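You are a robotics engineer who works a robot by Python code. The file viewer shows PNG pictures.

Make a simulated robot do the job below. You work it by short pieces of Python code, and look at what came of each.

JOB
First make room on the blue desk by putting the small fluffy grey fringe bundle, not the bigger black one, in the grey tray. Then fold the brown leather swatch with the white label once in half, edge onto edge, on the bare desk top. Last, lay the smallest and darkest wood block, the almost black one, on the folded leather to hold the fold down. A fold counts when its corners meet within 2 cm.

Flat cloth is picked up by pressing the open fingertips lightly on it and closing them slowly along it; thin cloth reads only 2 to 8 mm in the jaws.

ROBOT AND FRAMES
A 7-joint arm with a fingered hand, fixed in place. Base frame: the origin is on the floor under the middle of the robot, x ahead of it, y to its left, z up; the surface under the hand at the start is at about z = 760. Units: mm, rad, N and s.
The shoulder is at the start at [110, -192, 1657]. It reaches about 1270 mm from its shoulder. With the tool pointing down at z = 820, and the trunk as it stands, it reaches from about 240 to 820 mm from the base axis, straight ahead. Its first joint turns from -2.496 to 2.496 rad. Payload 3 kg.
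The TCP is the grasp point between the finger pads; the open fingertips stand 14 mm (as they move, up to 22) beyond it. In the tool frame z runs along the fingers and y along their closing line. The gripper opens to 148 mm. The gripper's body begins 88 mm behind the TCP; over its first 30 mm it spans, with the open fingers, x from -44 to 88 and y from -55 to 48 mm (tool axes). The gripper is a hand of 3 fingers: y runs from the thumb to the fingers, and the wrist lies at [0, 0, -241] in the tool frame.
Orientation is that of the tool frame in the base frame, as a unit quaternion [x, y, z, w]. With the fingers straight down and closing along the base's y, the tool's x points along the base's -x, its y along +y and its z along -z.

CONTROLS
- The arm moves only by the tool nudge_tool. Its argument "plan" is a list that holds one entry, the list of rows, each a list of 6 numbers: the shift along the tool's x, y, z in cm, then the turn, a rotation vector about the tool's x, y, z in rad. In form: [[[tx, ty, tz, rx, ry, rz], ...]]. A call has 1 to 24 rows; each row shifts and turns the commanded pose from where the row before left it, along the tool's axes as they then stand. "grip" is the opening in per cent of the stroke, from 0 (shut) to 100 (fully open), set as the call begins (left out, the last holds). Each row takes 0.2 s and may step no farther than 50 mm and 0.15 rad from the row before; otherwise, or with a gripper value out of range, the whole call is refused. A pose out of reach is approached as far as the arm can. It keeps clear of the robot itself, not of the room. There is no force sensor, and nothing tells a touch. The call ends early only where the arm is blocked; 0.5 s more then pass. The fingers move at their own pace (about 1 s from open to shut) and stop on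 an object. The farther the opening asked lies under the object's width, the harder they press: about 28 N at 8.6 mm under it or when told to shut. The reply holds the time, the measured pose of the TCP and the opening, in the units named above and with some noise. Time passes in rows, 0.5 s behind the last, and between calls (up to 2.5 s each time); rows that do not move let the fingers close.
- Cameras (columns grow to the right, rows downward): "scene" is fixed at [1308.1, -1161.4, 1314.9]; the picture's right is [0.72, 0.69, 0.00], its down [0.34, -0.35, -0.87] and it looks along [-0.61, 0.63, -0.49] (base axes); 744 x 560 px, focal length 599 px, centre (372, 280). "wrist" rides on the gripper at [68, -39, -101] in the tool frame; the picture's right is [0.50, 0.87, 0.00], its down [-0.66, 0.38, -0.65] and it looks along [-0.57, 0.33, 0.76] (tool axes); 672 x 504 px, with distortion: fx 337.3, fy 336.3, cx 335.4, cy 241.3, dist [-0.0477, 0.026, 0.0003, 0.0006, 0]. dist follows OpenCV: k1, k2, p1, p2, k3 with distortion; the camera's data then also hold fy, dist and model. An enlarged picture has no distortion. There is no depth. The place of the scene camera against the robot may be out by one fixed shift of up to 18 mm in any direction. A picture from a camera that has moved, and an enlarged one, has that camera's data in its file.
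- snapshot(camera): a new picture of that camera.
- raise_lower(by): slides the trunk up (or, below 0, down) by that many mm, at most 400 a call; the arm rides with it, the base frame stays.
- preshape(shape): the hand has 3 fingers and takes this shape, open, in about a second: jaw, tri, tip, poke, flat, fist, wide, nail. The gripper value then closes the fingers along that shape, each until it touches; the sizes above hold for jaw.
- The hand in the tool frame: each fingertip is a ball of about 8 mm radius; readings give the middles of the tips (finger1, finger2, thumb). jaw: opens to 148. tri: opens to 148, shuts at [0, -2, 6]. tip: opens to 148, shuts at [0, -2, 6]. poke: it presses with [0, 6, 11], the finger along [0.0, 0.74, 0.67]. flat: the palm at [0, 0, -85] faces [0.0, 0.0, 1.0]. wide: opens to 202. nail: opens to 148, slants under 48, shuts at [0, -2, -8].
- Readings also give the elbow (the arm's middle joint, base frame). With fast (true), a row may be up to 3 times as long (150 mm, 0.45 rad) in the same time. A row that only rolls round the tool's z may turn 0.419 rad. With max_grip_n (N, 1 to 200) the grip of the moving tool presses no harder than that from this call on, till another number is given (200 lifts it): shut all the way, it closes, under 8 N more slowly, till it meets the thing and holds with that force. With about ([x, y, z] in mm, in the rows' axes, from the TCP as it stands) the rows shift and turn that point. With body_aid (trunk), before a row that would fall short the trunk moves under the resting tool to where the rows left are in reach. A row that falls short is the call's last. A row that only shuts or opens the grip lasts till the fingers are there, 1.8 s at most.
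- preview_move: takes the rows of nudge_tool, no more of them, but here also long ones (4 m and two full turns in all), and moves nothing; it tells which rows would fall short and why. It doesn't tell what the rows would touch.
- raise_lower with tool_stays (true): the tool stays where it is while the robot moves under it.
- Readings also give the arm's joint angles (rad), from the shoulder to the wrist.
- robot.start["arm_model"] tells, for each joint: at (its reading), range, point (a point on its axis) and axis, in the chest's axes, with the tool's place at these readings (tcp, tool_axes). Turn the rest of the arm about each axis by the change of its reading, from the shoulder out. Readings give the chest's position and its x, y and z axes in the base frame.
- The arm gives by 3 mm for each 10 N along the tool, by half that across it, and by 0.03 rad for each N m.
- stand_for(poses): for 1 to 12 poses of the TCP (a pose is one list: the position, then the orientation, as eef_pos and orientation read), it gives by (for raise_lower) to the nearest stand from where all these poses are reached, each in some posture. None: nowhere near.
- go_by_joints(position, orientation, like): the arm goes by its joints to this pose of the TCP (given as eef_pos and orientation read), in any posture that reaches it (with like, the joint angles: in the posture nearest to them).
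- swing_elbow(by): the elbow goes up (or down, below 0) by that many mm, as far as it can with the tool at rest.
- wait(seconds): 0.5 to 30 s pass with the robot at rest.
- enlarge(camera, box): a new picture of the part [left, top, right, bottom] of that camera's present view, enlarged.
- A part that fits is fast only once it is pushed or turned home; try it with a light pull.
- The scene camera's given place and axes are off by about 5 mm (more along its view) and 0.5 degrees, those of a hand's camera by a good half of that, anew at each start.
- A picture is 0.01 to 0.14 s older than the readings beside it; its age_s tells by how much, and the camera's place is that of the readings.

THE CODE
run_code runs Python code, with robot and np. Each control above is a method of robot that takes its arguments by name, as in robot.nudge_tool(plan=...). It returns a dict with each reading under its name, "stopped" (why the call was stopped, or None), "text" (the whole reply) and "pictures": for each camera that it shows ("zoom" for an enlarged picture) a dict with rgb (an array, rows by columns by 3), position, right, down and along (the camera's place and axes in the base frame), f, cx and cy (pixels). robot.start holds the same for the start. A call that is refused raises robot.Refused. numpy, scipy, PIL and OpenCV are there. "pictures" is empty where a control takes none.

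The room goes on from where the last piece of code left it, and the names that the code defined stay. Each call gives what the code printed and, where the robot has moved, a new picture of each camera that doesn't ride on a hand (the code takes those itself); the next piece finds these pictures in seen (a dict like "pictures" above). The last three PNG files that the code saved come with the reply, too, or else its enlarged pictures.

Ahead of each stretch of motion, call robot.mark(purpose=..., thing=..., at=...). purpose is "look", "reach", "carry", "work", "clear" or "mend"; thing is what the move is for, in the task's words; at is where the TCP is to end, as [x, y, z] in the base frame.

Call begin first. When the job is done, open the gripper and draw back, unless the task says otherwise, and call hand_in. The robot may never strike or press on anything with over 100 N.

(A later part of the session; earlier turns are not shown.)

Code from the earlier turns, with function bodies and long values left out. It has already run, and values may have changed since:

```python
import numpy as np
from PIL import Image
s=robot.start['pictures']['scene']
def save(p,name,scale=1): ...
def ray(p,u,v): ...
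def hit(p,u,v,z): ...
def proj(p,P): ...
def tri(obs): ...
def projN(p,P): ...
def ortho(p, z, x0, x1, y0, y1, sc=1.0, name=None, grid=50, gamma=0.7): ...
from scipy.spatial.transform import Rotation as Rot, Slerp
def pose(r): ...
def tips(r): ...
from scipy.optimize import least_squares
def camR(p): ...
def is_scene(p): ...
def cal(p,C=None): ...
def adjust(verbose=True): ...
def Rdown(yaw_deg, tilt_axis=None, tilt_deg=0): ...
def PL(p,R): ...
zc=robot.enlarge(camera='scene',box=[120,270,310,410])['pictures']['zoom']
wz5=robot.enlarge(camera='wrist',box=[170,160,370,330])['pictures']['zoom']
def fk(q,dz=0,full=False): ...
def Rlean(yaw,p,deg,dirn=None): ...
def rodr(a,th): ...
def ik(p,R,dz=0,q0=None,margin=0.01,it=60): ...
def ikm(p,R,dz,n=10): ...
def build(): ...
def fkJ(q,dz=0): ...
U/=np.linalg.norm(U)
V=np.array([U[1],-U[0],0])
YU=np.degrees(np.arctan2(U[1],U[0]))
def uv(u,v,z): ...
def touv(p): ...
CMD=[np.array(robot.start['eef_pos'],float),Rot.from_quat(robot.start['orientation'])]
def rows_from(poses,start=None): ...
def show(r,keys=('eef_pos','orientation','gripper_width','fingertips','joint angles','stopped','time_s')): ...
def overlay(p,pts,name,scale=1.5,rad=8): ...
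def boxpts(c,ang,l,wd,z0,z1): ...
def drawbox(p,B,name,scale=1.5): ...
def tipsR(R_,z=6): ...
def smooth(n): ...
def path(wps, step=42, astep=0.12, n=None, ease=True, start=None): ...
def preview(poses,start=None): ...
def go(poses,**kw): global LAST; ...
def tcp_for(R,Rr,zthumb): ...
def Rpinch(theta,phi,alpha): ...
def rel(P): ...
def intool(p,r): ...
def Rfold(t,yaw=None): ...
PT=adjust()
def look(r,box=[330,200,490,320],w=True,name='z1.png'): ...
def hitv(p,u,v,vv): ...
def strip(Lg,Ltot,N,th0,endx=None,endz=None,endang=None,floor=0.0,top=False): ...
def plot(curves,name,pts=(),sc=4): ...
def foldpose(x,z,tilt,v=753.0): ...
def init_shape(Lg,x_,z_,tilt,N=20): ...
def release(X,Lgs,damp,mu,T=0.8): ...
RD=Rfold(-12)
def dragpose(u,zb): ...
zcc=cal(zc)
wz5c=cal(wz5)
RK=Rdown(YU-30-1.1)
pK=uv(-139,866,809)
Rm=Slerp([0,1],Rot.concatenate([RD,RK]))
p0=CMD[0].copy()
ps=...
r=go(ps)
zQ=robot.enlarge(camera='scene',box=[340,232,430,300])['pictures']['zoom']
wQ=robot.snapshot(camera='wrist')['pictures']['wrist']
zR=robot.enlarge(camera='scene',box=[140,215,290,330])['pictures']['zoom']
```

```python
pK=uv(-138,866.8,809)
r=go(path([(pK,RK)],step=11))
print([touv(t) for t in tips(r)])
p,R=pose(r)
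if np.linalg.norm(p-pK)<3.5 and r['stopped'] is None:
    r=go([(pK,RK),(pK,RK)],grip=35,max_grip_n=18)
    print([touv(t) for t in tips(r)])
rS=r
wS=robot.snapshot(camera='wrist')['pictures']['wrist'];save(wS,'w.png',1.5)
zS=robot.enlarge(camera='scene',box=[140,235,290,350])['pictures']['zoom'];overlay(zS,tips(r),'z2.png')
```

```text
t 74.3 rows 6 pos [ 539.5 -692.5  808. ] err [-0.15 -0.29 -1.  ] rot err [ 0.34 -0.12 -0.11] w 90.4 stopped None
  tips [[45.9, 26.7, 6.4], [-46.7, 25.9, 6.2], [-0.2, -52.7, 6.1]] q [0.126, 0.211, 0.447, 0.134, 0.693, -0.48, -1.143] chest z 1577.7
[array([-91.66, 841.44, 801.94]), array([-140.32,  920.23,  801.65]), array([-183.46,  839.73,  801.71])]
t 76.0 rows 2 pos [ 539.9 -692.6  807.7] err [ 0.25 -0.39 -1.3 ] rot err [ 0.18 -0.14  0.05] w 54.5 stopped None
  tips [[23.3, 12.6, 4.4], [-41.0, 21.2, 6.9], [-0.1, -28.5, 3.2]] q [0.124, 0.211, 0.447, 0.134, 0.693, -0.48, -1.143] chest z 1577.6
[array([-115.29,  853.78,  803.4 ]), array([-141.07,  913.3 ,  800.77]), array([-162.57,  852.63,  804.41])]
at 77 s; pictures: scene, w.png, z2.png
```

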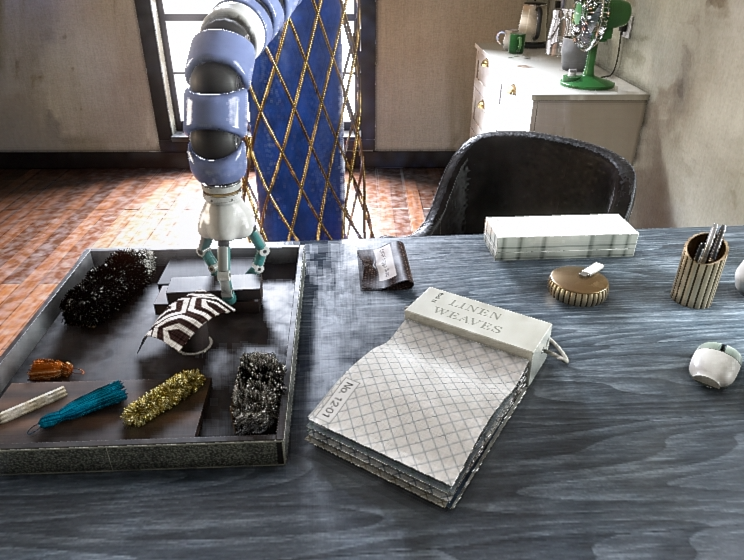

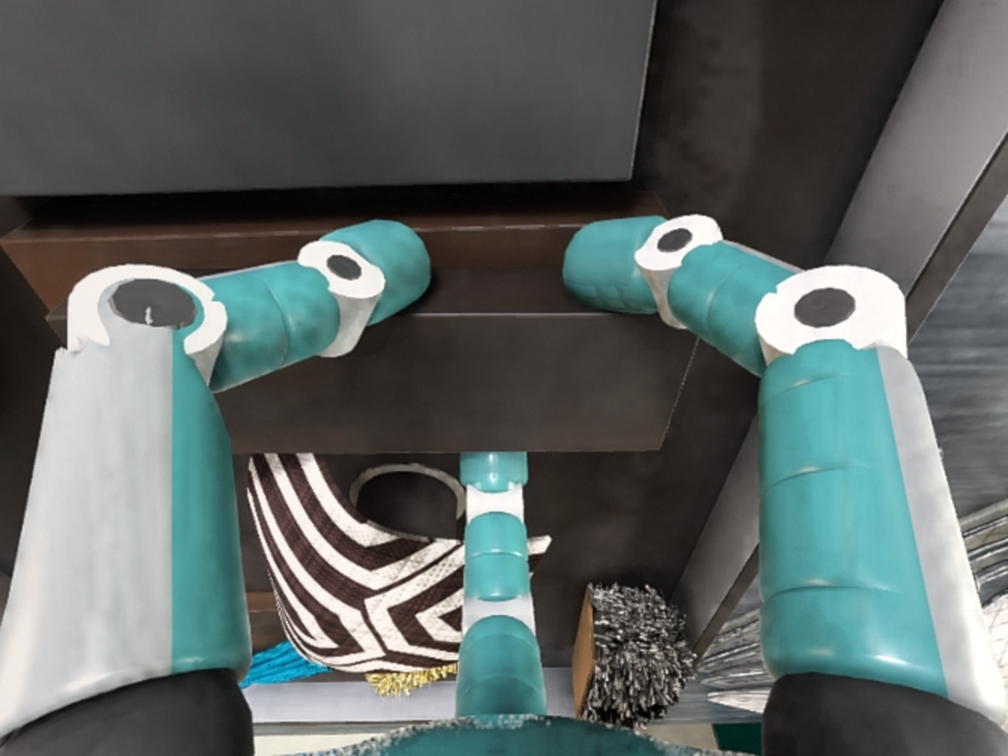

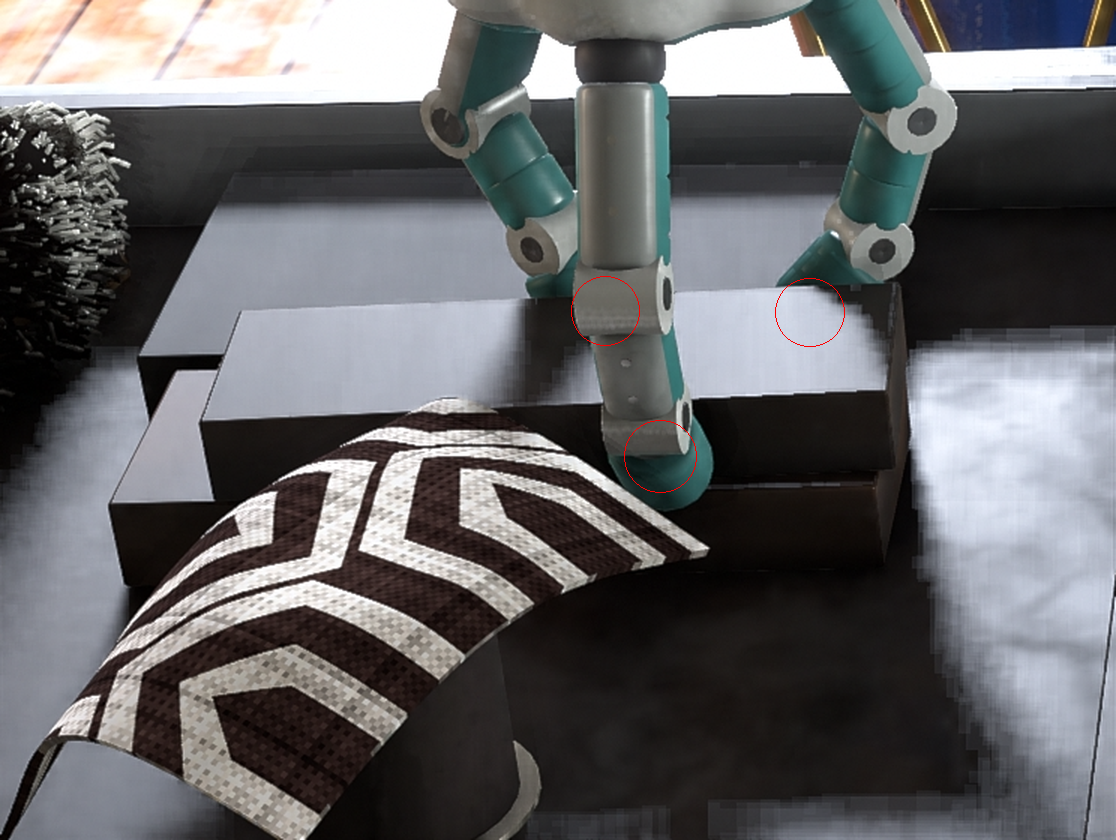

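```python
zc2=robot.enlarge(camera='scene',box=[120,270,310,410])['pictures']['zoom']
a=np.asarray(zc['rgb']).astype(float);b=np.asarray(zc2['rgb']).astype(float)
g=lambda x:(255*(x.mean(2)/255)**0.6)
Image.fromarray(np.stack([g(a),g(b),g(b)],-1).astype(np.uint8)).resize((1116,840),Image.LANCZOS).save('z1.png')
zSc=cal(zS);wSc=cal(wS)
print('FL',touv(hit(zSc,201/1.5,421/1.5,811.5)),'FR',touv(hit(zSc,886/1.5,391/1.5,813)),'BL',touv(hit(zSc,240/1.5,311/1.5,811.5)),'BR',touv(hit(zSc,895/1.5,284/1.5,813)))
print('FR tri',touv(tri([(zSc,886/1.5,391/1.5),(wSc,661/1.5,450/1.5)])[0]),'BL tri',touv(tri([(zSc,240/1.5,311/1.5),(wSc,48/1.5,317/1.5)])[0]))
```

```text
FL [-240.13  911.37  811.5 ] FR [-91.03 907.68 813.  ] BL [-243.3   861.66  811.5 ] BR [-94.3  858.29 813.  ]
FR tri [-91.21 909.42 813.87] BL tri [-245.07  858.89  811.01]
at 77 s; pictures: z1.png
```

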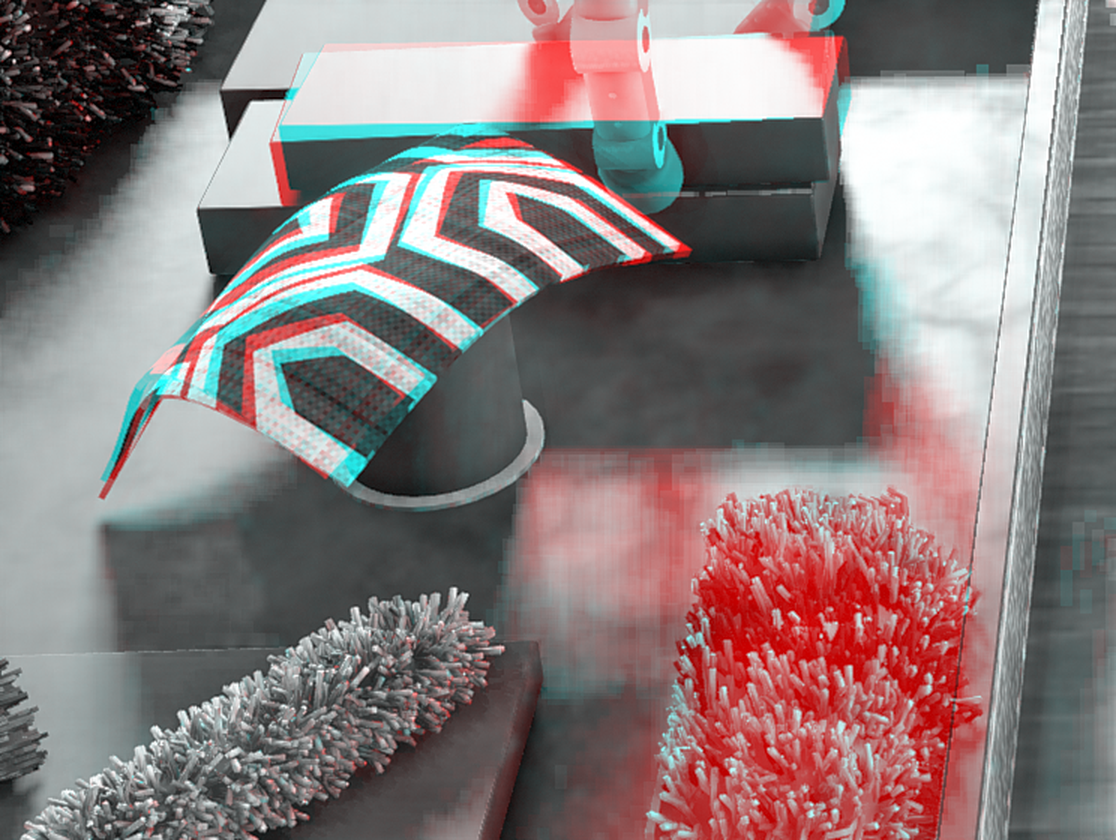

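```python
RL=Rot.from_euler('z',89.4,degrees=True)*RK
pL=uv(106,724.5,790)
robot.mark(purpose='carry',thing='smallest, darkest wood block',at=[float(x) for x in pL])
p0=CMD[0].copy()
ps=[(p0+V*a+[0,0,b],RK) for a,b in ((-3,1),(-8,3),(-12,9),(-14,21))]
Rm=Slerp([0,1],Rot.concatenate([RK,RL]))
ps+=path([(p0-V*22+U*14+[0,0,56],Rm(0.04)),(uv(-20,785,885),Rm(0.5)),(pL+V*8-U*18+[0,0,72],Rm(0.93)),(pL+[0,0,42],RL)],step=30,astep=0.125,start=list(ps[-1]))
print(len(ps),preview(ps+[(pL,RL)]))
BLK=RK.inv().apply(np.array([uv(u,v,z) for u,v in((-240,911),(-91,908),(-94,858),(-243,861)) for z in (789,)])-p0)
for p,R in ps: print(touv(p).round(),[touv(c)[:2].round().tolist() for c in p+R.apply(BLK)][:1])
```

```text
20 every row is in reach
fingertips at the last pose, as now bent (base frame): [[575.0, -415.0, 785.0], [633.0, -385.0, 782.0], [610.0, -446.0, 784.0]]
[-138.  864.  810.] [[-240.0, 908.0]]
[-138.  859.  812.] [[-240.0, 903.0]]
[-138.  855.  818.] [[-240.0, 899.0]]
[-138.  853.  830.] [[-240.0, 897.0]]
[-134.  851.  842.] [[-236.0, 897.0]]
[-125.  846.  864.] [[-225.0, 896.0]]
[-111.  837.  871.] [[-204.0, 899.0]]
[-95. 828. 876.] [[-180.0, 900.0]]
[-78. 818. 880.] [[-154.0, 899.0]]
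[-59. 807. 883.] [[-125.0, 897.0]]
[-40. 796. 884.] [[-95.0, 893.0]]
[-22. 786. 885.] [[-64.0, 889.0]]
[ -3. 776. 884.] [[-33.0, 883.0]]
[ 17. 766. 882.] [[0.0, 876.0]]
[ 37. 756. 879.] [[33.0, 867.0]]
[ 57. 747. 874.] [[67.0, 858.0]]
[ 76. 738. 868.] [[98.0, 847.0]]
[ 93. 730. 857.] [[128.0, 836.0]]
[102. 726. 840.] [[143.0, 829.0]]
[106. 724. 832.] [[149.0, 827.0]]
at 77 s; pictures: scene
```

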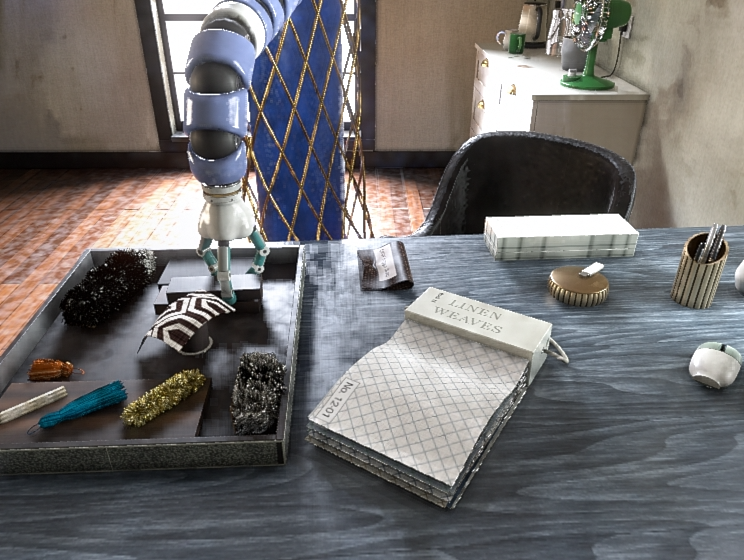

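```python
r=go(ps[:5]);rT=r
print([touv(t) for t in tips(r)])
wT=robot.snapshot(camera='wrist')['pictures']['wrist'];save(wT,'w.png',1.5)
zT=robot.enlarge(camera='scene',box=[130,230,300,360])['pictures']['zoom'];overlay(zT,tips(r),'z2.png')
```

```text
t 78.2 rows 5 pos [ 530.6 -680.1  839.8] err [ 0.24 -1.43 -2.39] rot err [ 0.25 -0.04  0.1 ] w 55.5 stopped None
  tips [[24.5, 10.8, 3.1], [-41.2, 19.5, 7.4], [-0.3, -30.0, 4.0]] q [0.14, 0.159, 0.489, 0.211, 0.829, -0.529, -1.016] chest z 1577.6
[array([-113.71,  836.09,  836.82]), array([-139.  ,  897.33,  832.28]), array([-161.44,  837.17,  835.74])]
at 78 s; pictures: scene, w.png, z2.png
```

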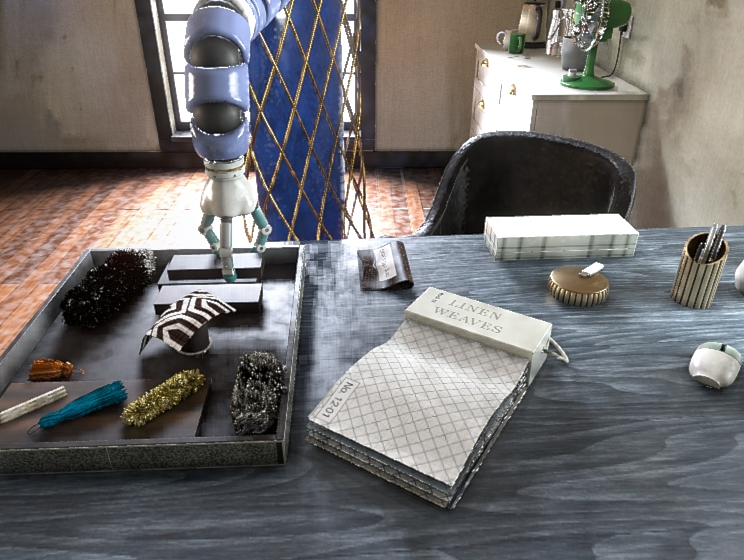

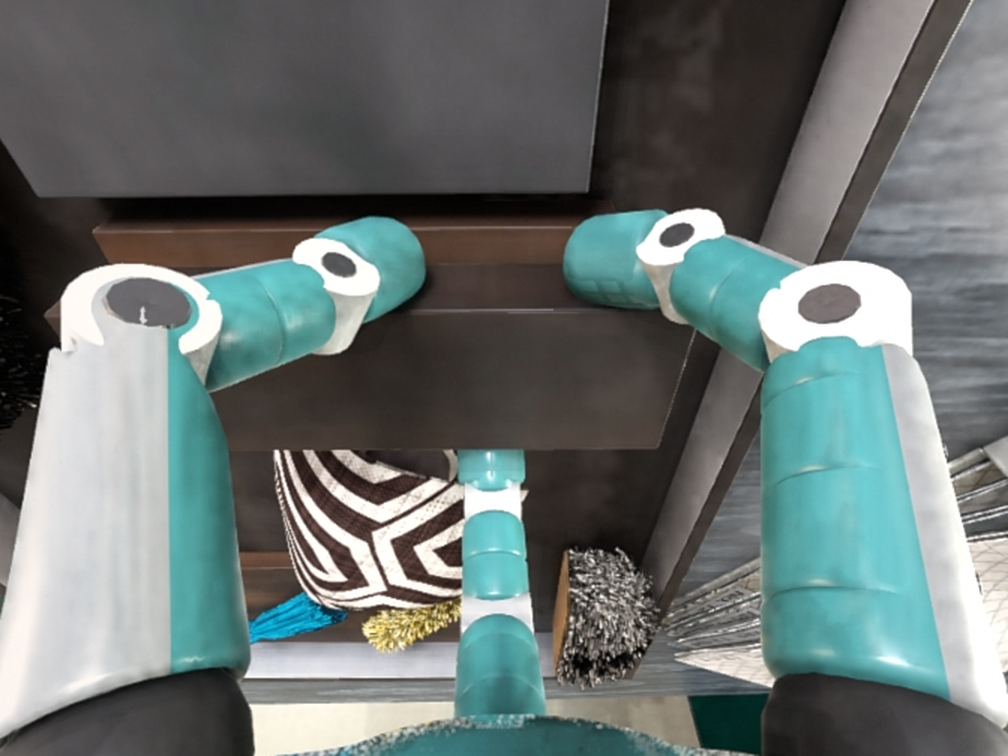

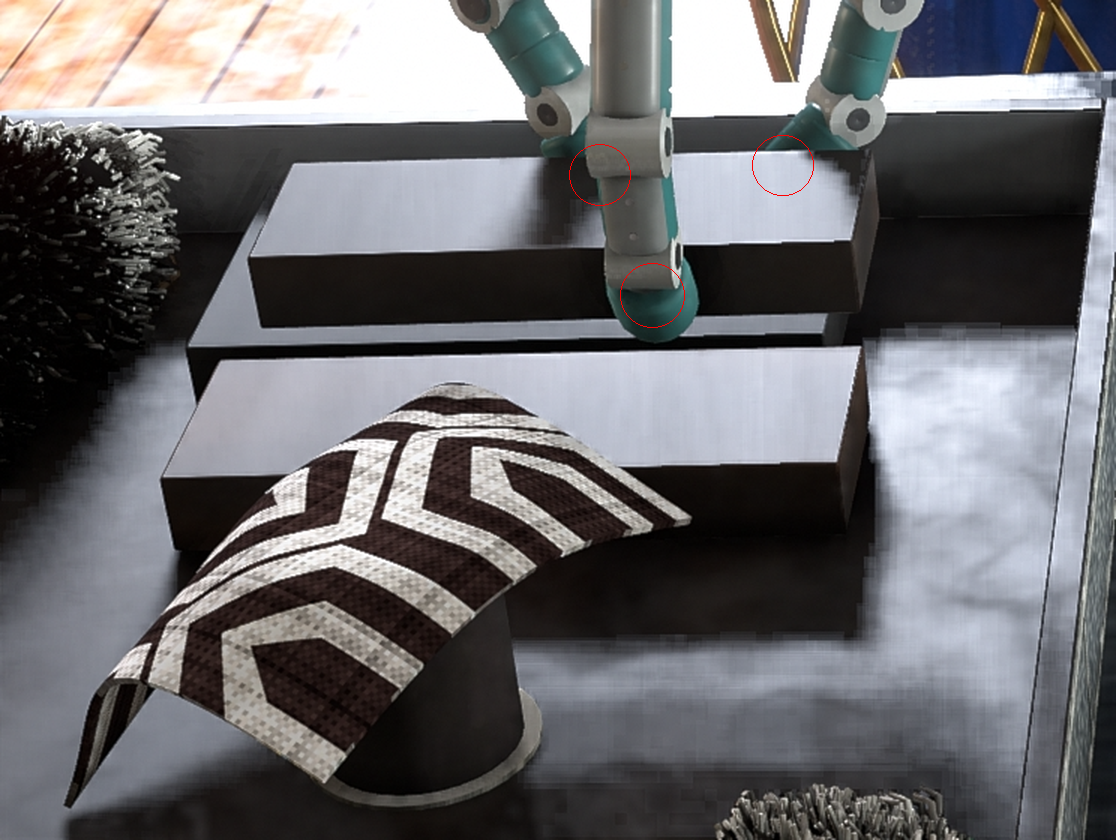

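```python
r=go(ps[5:]);rU=r
print([touv(t) for t in tips(r)])
wU=robot.snapshot(camera='wrist')['pictures']['wrist'];save(wU,'w.png',1.5)
zU=robot.enlarge(camera='scene',box=[325,205,445,300])['pictures']['zoom'];overlay(zU,tips(r),'z2.png')
```

```text
t 81.8 rows 15 pos [ 602.1 -416.3  829.8] err [ 0.04  0.43 -2.2 ] rot err [ 0.23  0.03 -0.11] w 55.5 stopped None
  tips [[24.3, 7.2, 2.2], [-39.5, 22.5, 5.4], [-0.6, -29.1, 3.4]] q [-0.021, 0.063, 0.447, 0.38, 0.887, -0.576, -1.852] chest z 1576.9
[array([ 89.5 , 705.3 , 827.62]), array([151.78, 725.92, 824.51]), array([ 91.52, 749.27, 826.28])]
at 82 s; pictures: scene, w.png, z2.png
```

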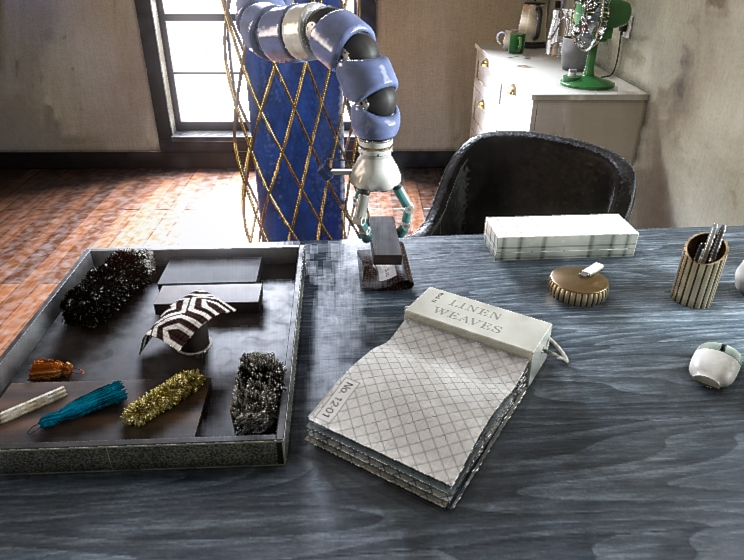

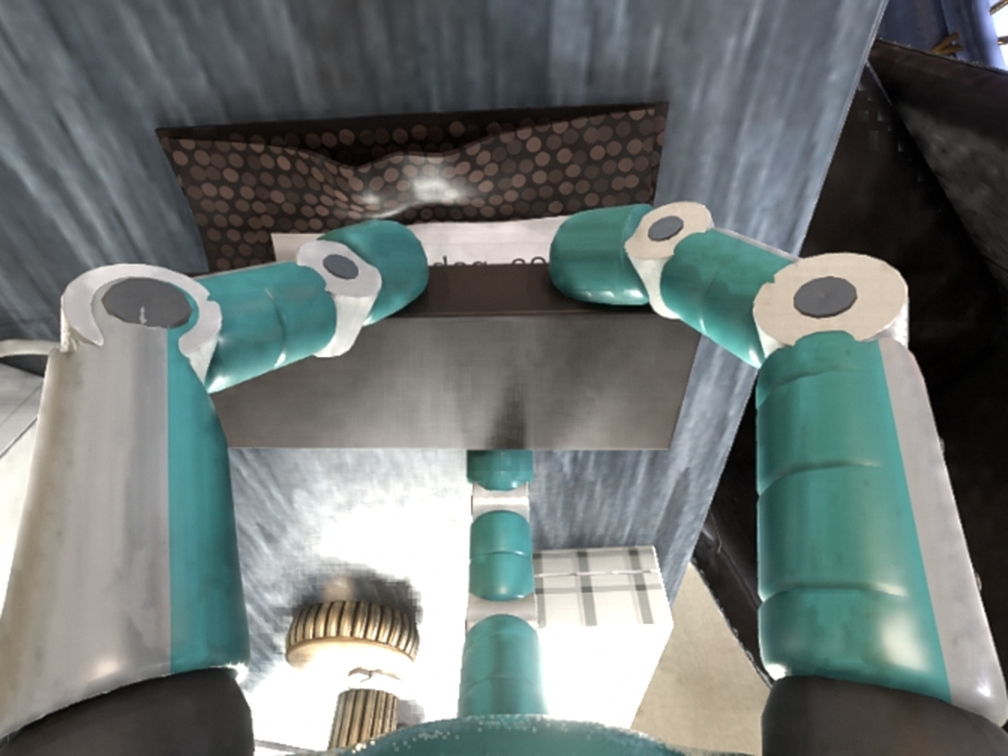

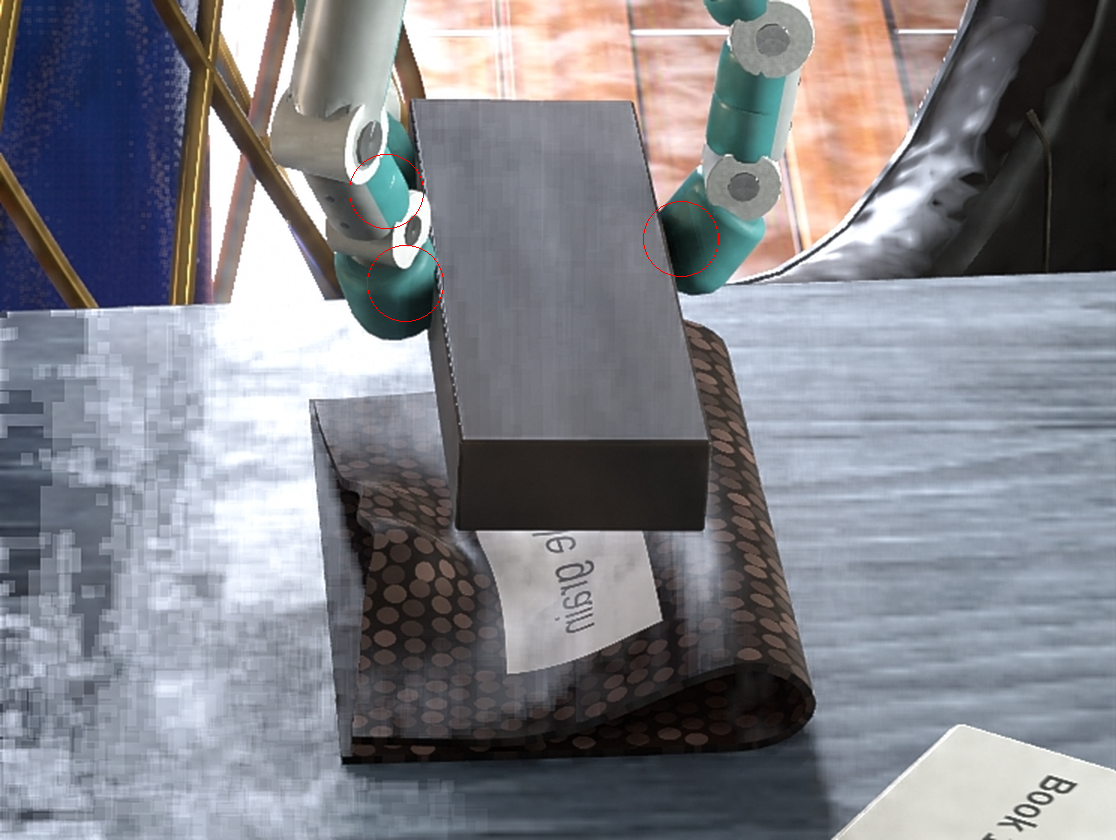

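```python
zUc=cal(zU);wUc=cal(wU)
X,e=tri([(zUc,634/1.5,101/1.5),(wUc,670/1.5,449/1.5)]);print('far right top',touv(X),e)
pix=[(412,100),(634,101),(709,439),(463,440),(704,529),(456,530)]
loc=np.array([(-24.85,-74.75,22.7),(24.85,-74.75,22.7),(24.85,74.75,22.7),(-24.85,74.75,22.7),(24.85,74.75,0),(-24.85,74.75,0)])
Muv=np.stack([U,V,[0,0,1]],1)
def blkpts(x,L=loc): return (Rot.from_rotvec(x[3:]).apply(L)+x[:3])@Muv.T
def f(x):
    P=blkpts(x);return np.r_[np.concatenate([(proj(zUc,p)*1.5-q)/2 for p,q in zip(P,pix)]),(proj(wUc,P[1])*1.5-[670,449])/4]
o=least_squares(f,[122,752,812,0,0,0]);print(o.x[:3],np.degrees(o.x[3:]),o.cost)
print([touv(p) for p in blkpts(o.x,loc*[1,1,0])[:4]])
print('bottom corners',touv(hit(zUc,341/1.5,757/1.5,761.8)),touv(hit(zUc,309/1.5,400/1.5,761.8)))
print('top corners',touv(hit(zUc,353/1.5,736/1.5,765)),touv(hit(zUc,315/1.5,400/1.5,765)))
print('wrist',[touv(hit(wUc,a/1.5,b/1.5,762)) for a,b in((156,128),(668,101))])
print('nose',hitv(zUc,815/1.5,705/1.5,834),'top',hitv(zUc,755/1.5,664/1.5,834))
```

```text
far right top [146.19 677.31 836.83] [1.2, 1.2]
[121.68 750.56 810.07] [-2.79  1.63 -0.97] 13.68665581812545
[array([ 95.63, 676.34, 814.43]), array([145.3 , 675.47, 813.03]), array([147.72, 824.77, 805.71]), array([ 98.05, 825.64, 807.1 ])]
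bottom corners [ 74.53 834.81 761.8 ] [ 73.19 674.11 761.8 ]
top corners [ 77.07 832.01 765.  ] [ 74.37 680.55 765.  ]
wrist [array([ 74.54, 833.14, 762.  ]), array([ 72.51, 671.57, 762.  ])]
nose [170.31 834.   770.91] top [157.81 834.   780.73]
at 82 s; pictures: none, as the robot has not moved
```

```python
Pb=blkpts(o.x,np.array([[0,0,0],[1,0,0],[0,1,0]],float));cb=Pb[0];eu=Pb[1]-cb;ev=Pb[2]-cb
Bm=np.stack([ev,eu,np.cross(ev,eu)],1)
ev2=V+U*0.011;ev2/=np.linalg.norm(ev2);eu2=np.cross([0,0,1],ev2);eu2=eu2*np.cos(0.04)+np.array([0,0,np.sin(0.04)])
Bd=np.stack([ev2,eu2,np.cross(ev2,eu2)],1)
dR=Rot.from_matrix(Bd@Bm.T);print(np.degrees(dR.as_rotvec()),np.linalg.det(Bm))
pm,Rmeas=pose(rU);RL2=dR*Rmeas;cin=Rmeas.inv().apply(cb-pm)
def blkpose(u,z): return (uv(u,753.8,z)-RL2.apply(cin),RL2)
ps=path([blkpose(124,790),blkpose(124.5,779),blkpose(127,768)],step=8,astep=0.04)
print(len(ps),preview(ps),[touv(ps[-1][0]+t) for t in RL2.apply(np.array(rU['fingertips']))])
r=go(ps);rV=r
print([touv(t) for t in tips(r)])
wV=robot.snapshot(camera='wrist')['pictures']['wrist'];save(wV,'w.png',1.5)
zV=robot.enlarge(camera='scene',box=[330,220,440,303])['pictures']['zoom'];save(zV,'z2.png',1.5)
```

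```text
[ 1.   -4.7  -0.39] 0.999999999999985
8 every row is in reach
fingertips at the last pose, as now bent (base frame): [[582.0, -414.0, 780.0], [640.0, -384.0, 781.0], [615.0, -442.0, 780.0]] [array([ 94.08, 707.59, 781.11]), array([156.26, 728.66, 783.29]), array([ 95.82, 751.58, 782.02])]
t 84.1 rows 8 pos [ 607.9 -415.2  783.7] err [ 1.27 -0.47 -1.65] rot err [ 0.08  0.1  -0.07] w 53.5 stopped None
  tips [[23.1, 7.2, 2.8], [-39.1, 22.6, 5.8], [0.3, -27.0, 3.2]] q [-0.051, 0.047, 0.424, 0.354, 0.86, -0.51, -1.894] chest z 1576.8
[array([ 95.68, 709.47, 779.01]), array([156.53, 729.67, 781.19]), array([ 96.67, 750.54, 780.45])]
at 84 s; pictures: scene, w.png, z2.png
```

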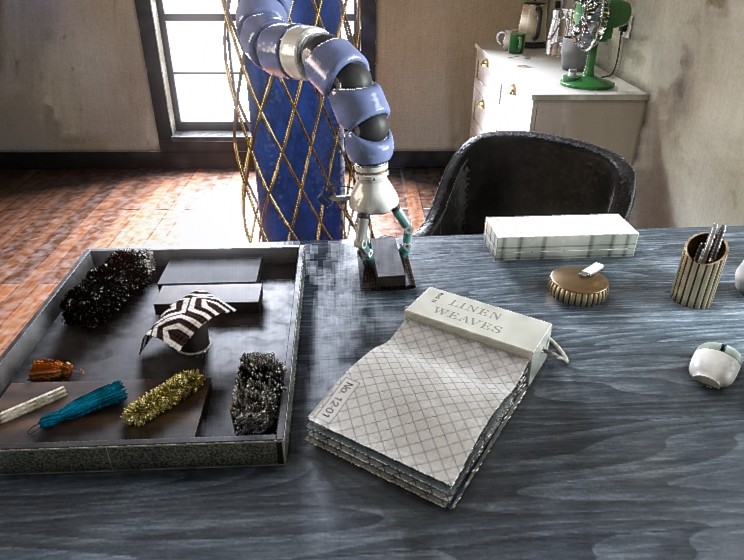

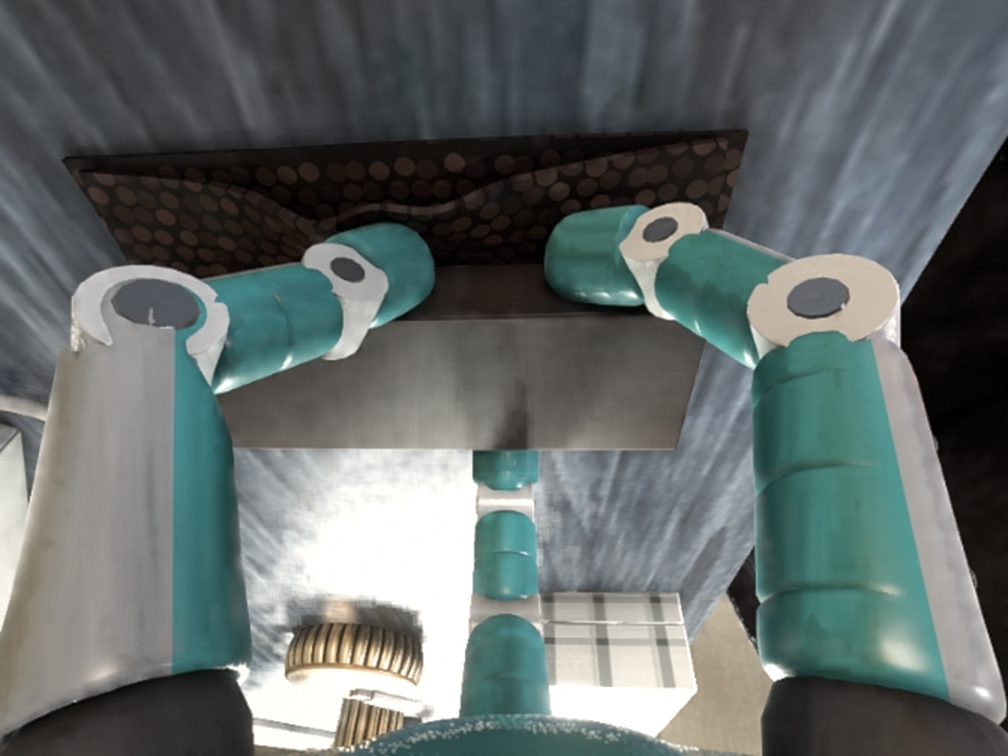

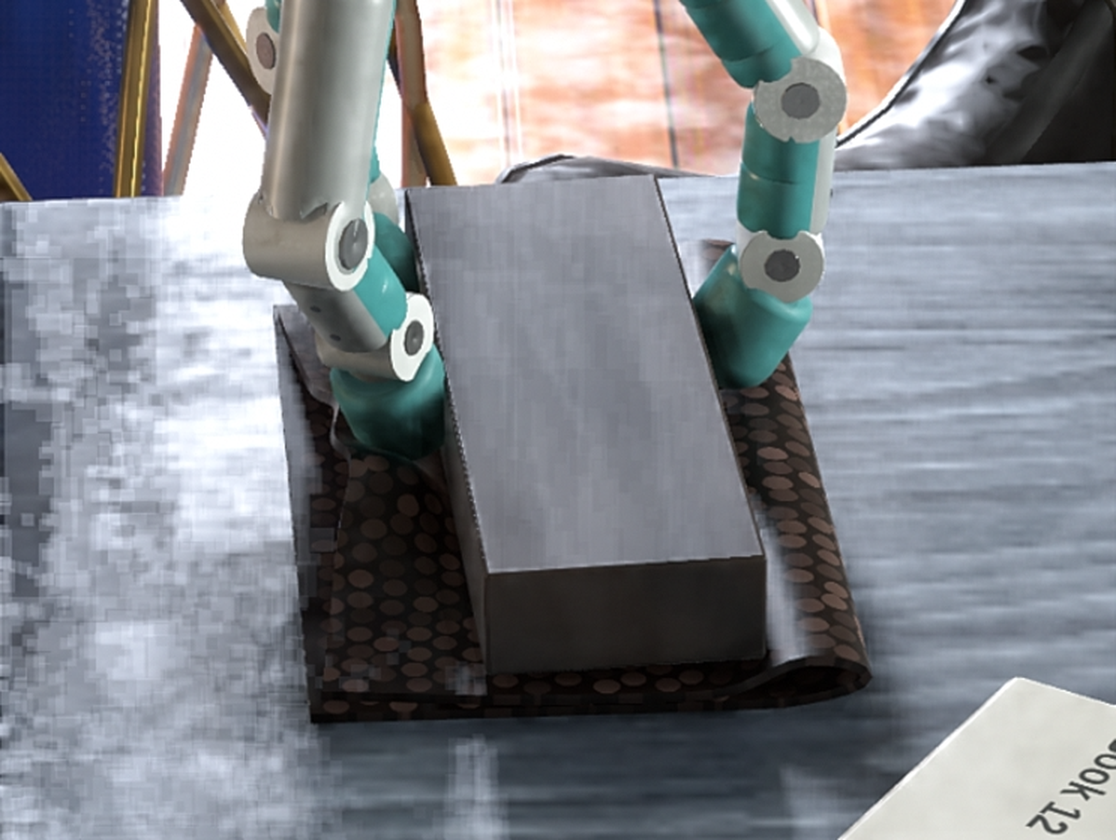

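```python
p0=CMD[0].copy()
pE=p0+[0,0,135]-V*12
robot.mark(purpose='clear',thing='smallest, darkest wood block',at=[float(x) for x in pE])
ps=[(p0+U*1.5,RL2),(p0+U*3,RL2),(p0+U*3+[0,0,3],RL2),(p0+U*3+[0,0,12],RL2),(p0+U*3+[0,0,28],RL2),(p0+U*2-V*2+[0,0,55],RL2),(p0-V*6+[0,0,90],RL2),(p0-V*10+[0,0,120],RL2),(pE,RL2)]
print(preview(ps))
r=go(ps,grip=70);rW=r
wW=robot.snapshot(camera='wrist')['pictures']['wrist'];save(wW,'w.png',1.5)
zW=robot.enlarge(camera='scene',box=[340,228,435,300])['pictures']['zoom'];save(zW,'z2.png',1.5)
```

```text
every row is in reach
fingertips at the last pose, as now bent (base frame): [[575.0, -406.0, 915.0], [629.0, -373.0, 915.0], [605.0, -432.0, 915.0]]
t 87.3 rows 9 pos [ 599.5 -406.1  918.4] err [ 1.65  0.45 -1.95] rot err [-0.01 -0.14  0.04] w 104.2 stopped None
  tips [[52.3, 30.6, 6.3], [-52.0, 30.5, 5.3], [-0.2, -59.8, 6.0]] q [0.127, 0.059, 0.524, 0.464, 1.119, -0.6, -1.693] chest z 1575.6
at 87 s; pictures: scene, w.png, z2.png
```

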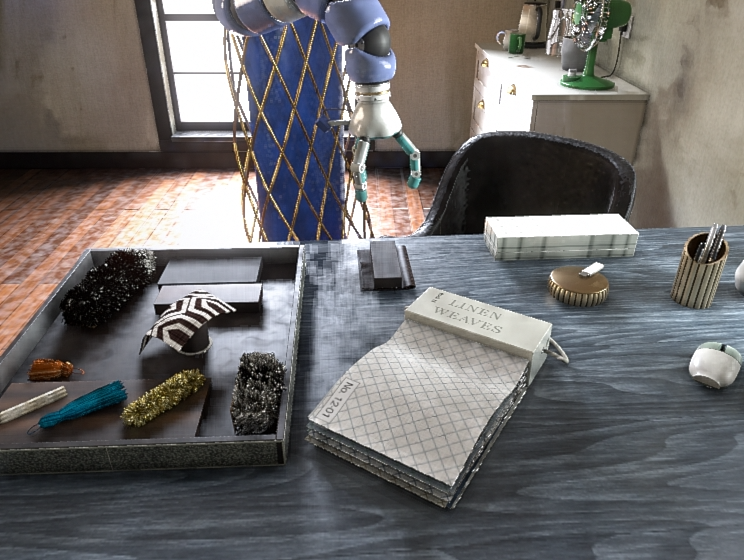

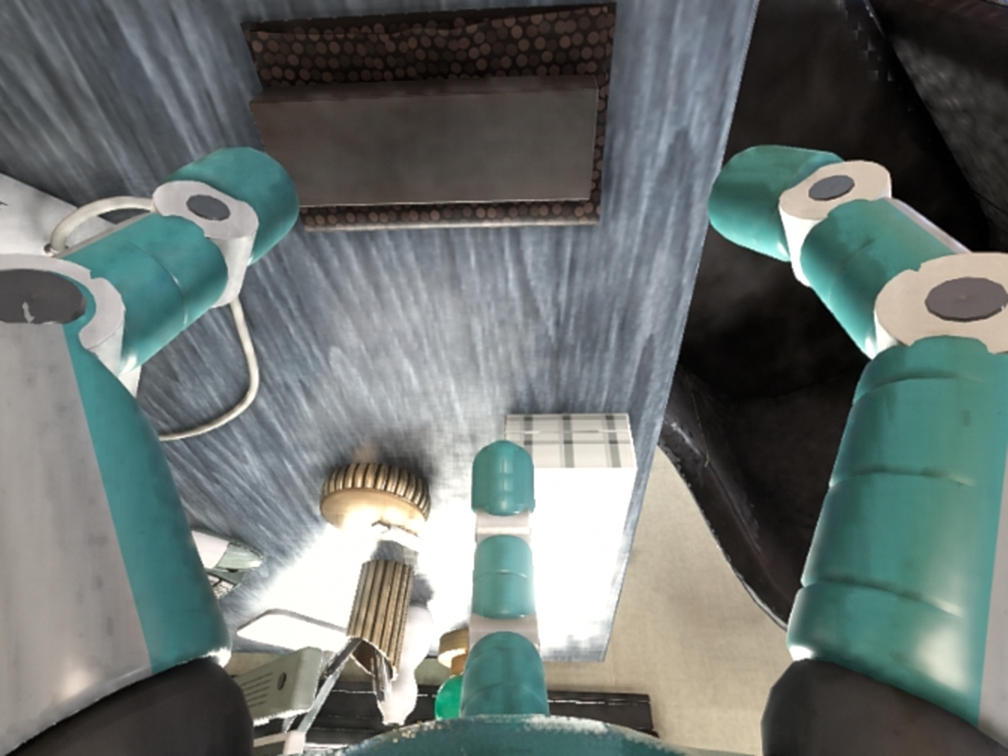

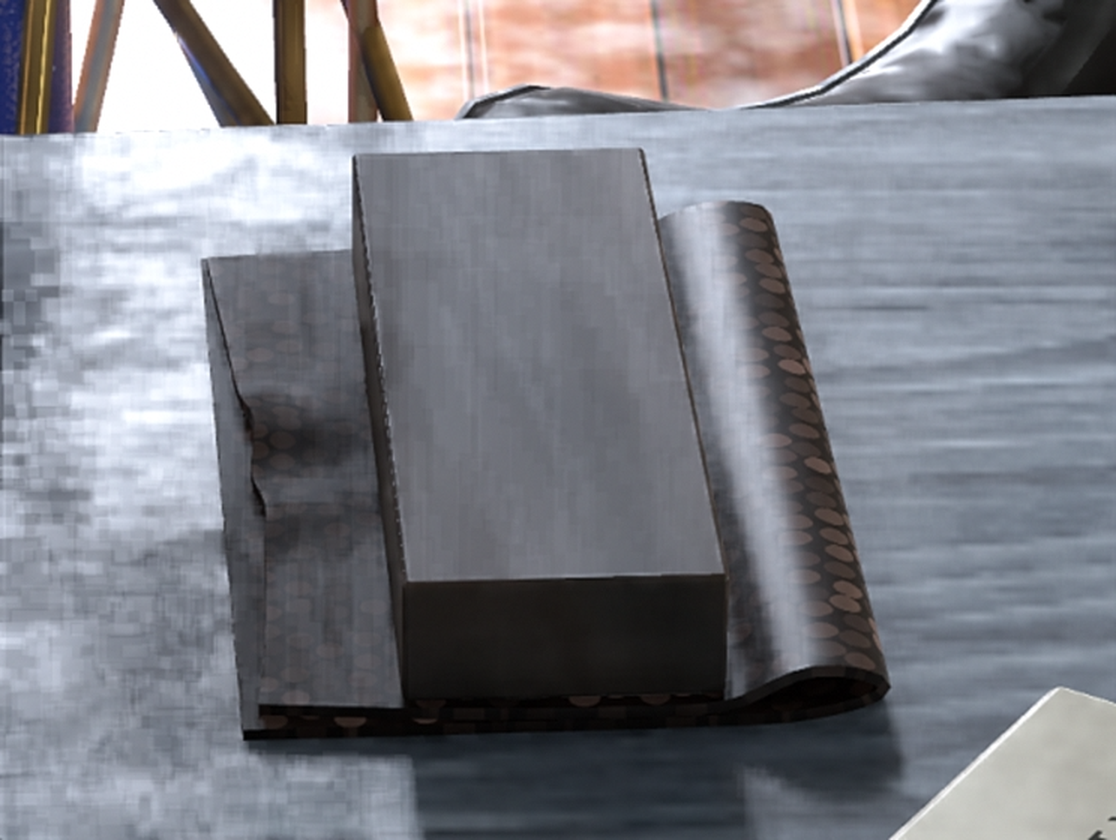

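```python
zWc=cal(zW)
bn,tn=touv(hit(zWc,243/1.5,731/1.5,761.8)),touv(hit(zWc,259/1.5,705/1.5,765))
bf,tf=touv(hit(zWc,201/1.5,260/1.5,761.8)),touv(hit(zWc,207/1.5,259/1.5,765))
print(bn,tn,np.linalg.norm(bn-tn));print(bf,tf,np.linalg.norm(bf-tf))
sn=robot.snapshot(camera='scene')['pictures']['scene']
a=np.asarray(s['rgb']).astype(float);b=np.asarray(sn['rgb']).astype(float)
Image.fromarray(np.stack([g(a),g(b),g(b)],-1).astype(np.uint8)).resize((1302,980),Image.LANCZOS).save('z1.png')
zX=robot.enlarge(camera='scene',box=[0,235,340,480])['pictures']['zoom'];save(zX,'z2.png',1.5)
```

```text
[ 74.62 834.99 761.8 ] [ 77.17 832.71 765.  ] 4.683923708495213
[ 73.33 674.35 761.8 ] [ 74.19 680.4  765.  ] 6.895736643231132
at 87 s; pictures: z1.png, z2.png
```

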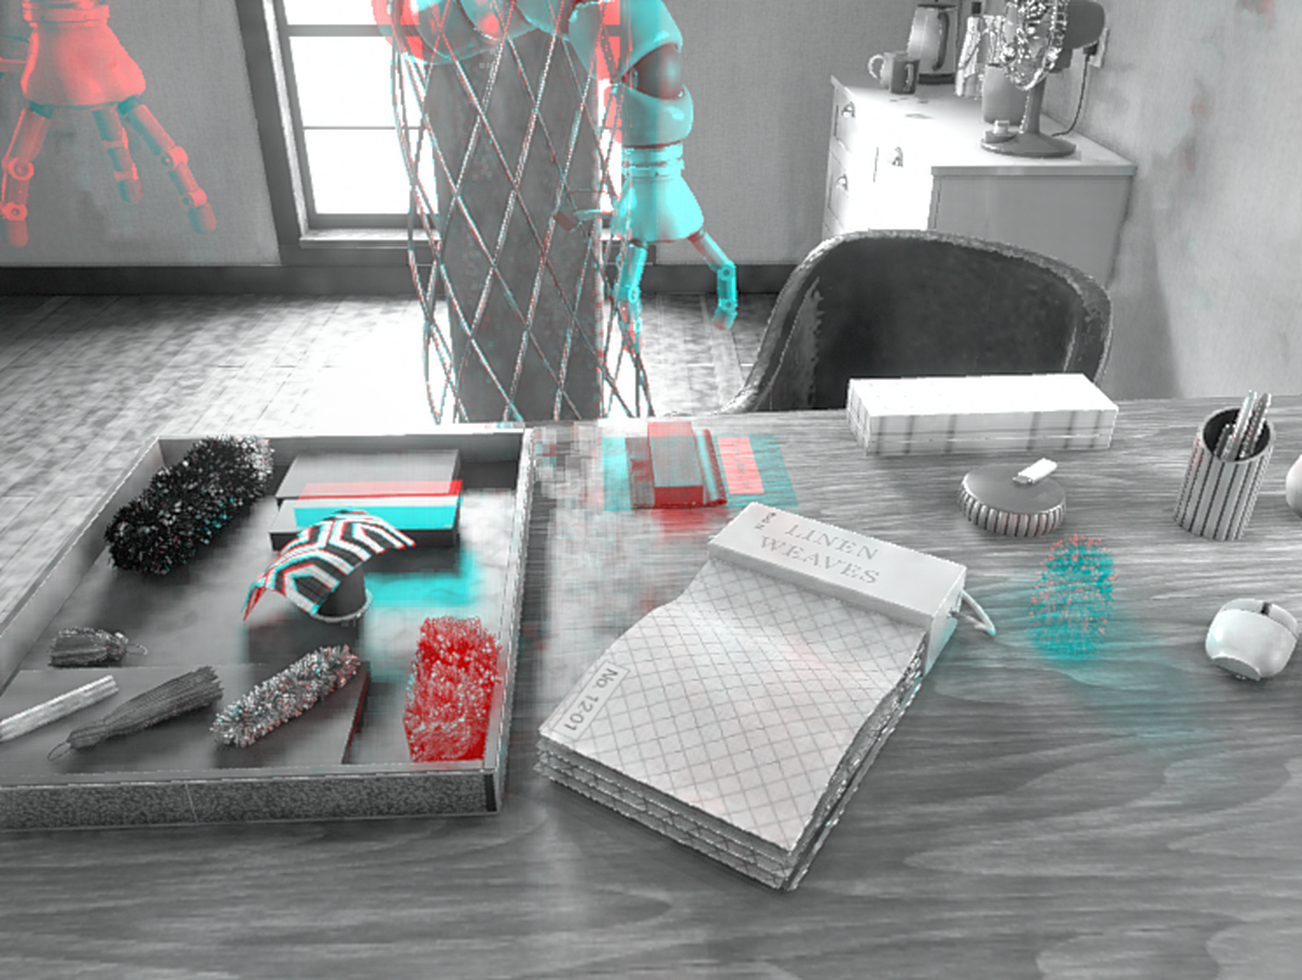

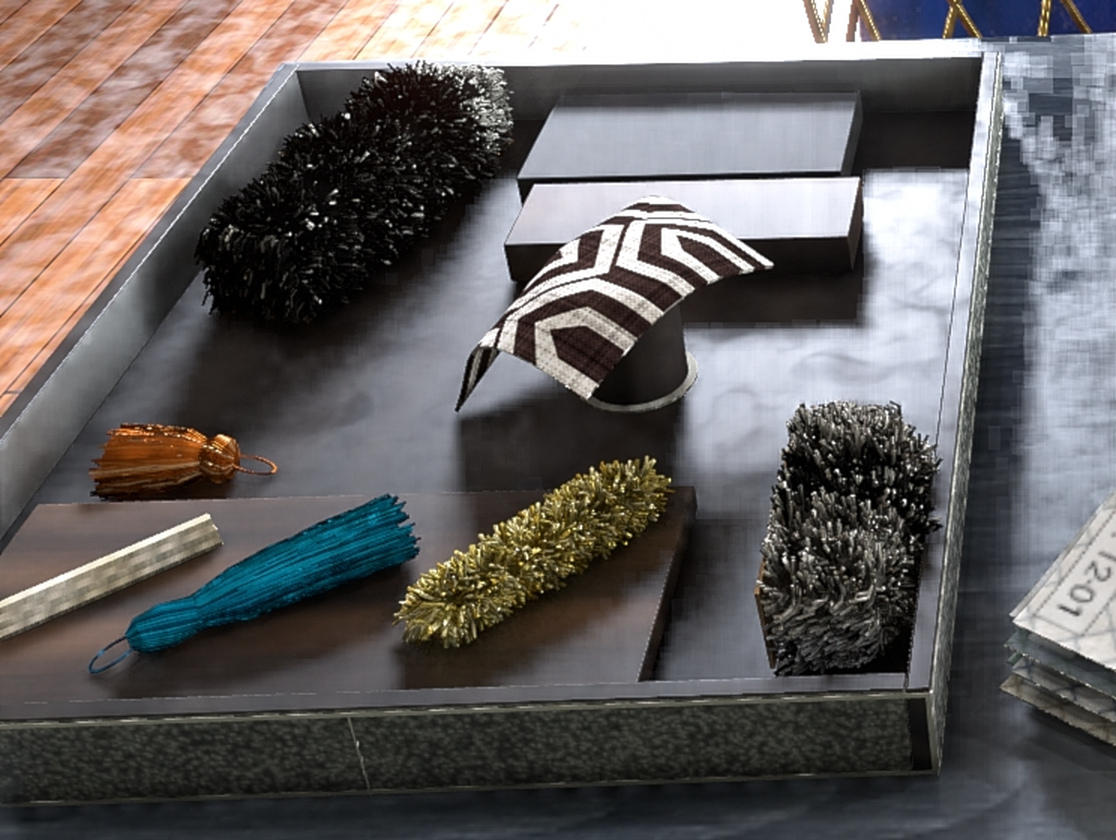

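Request:
hand_in()

```text
Handed in.
```

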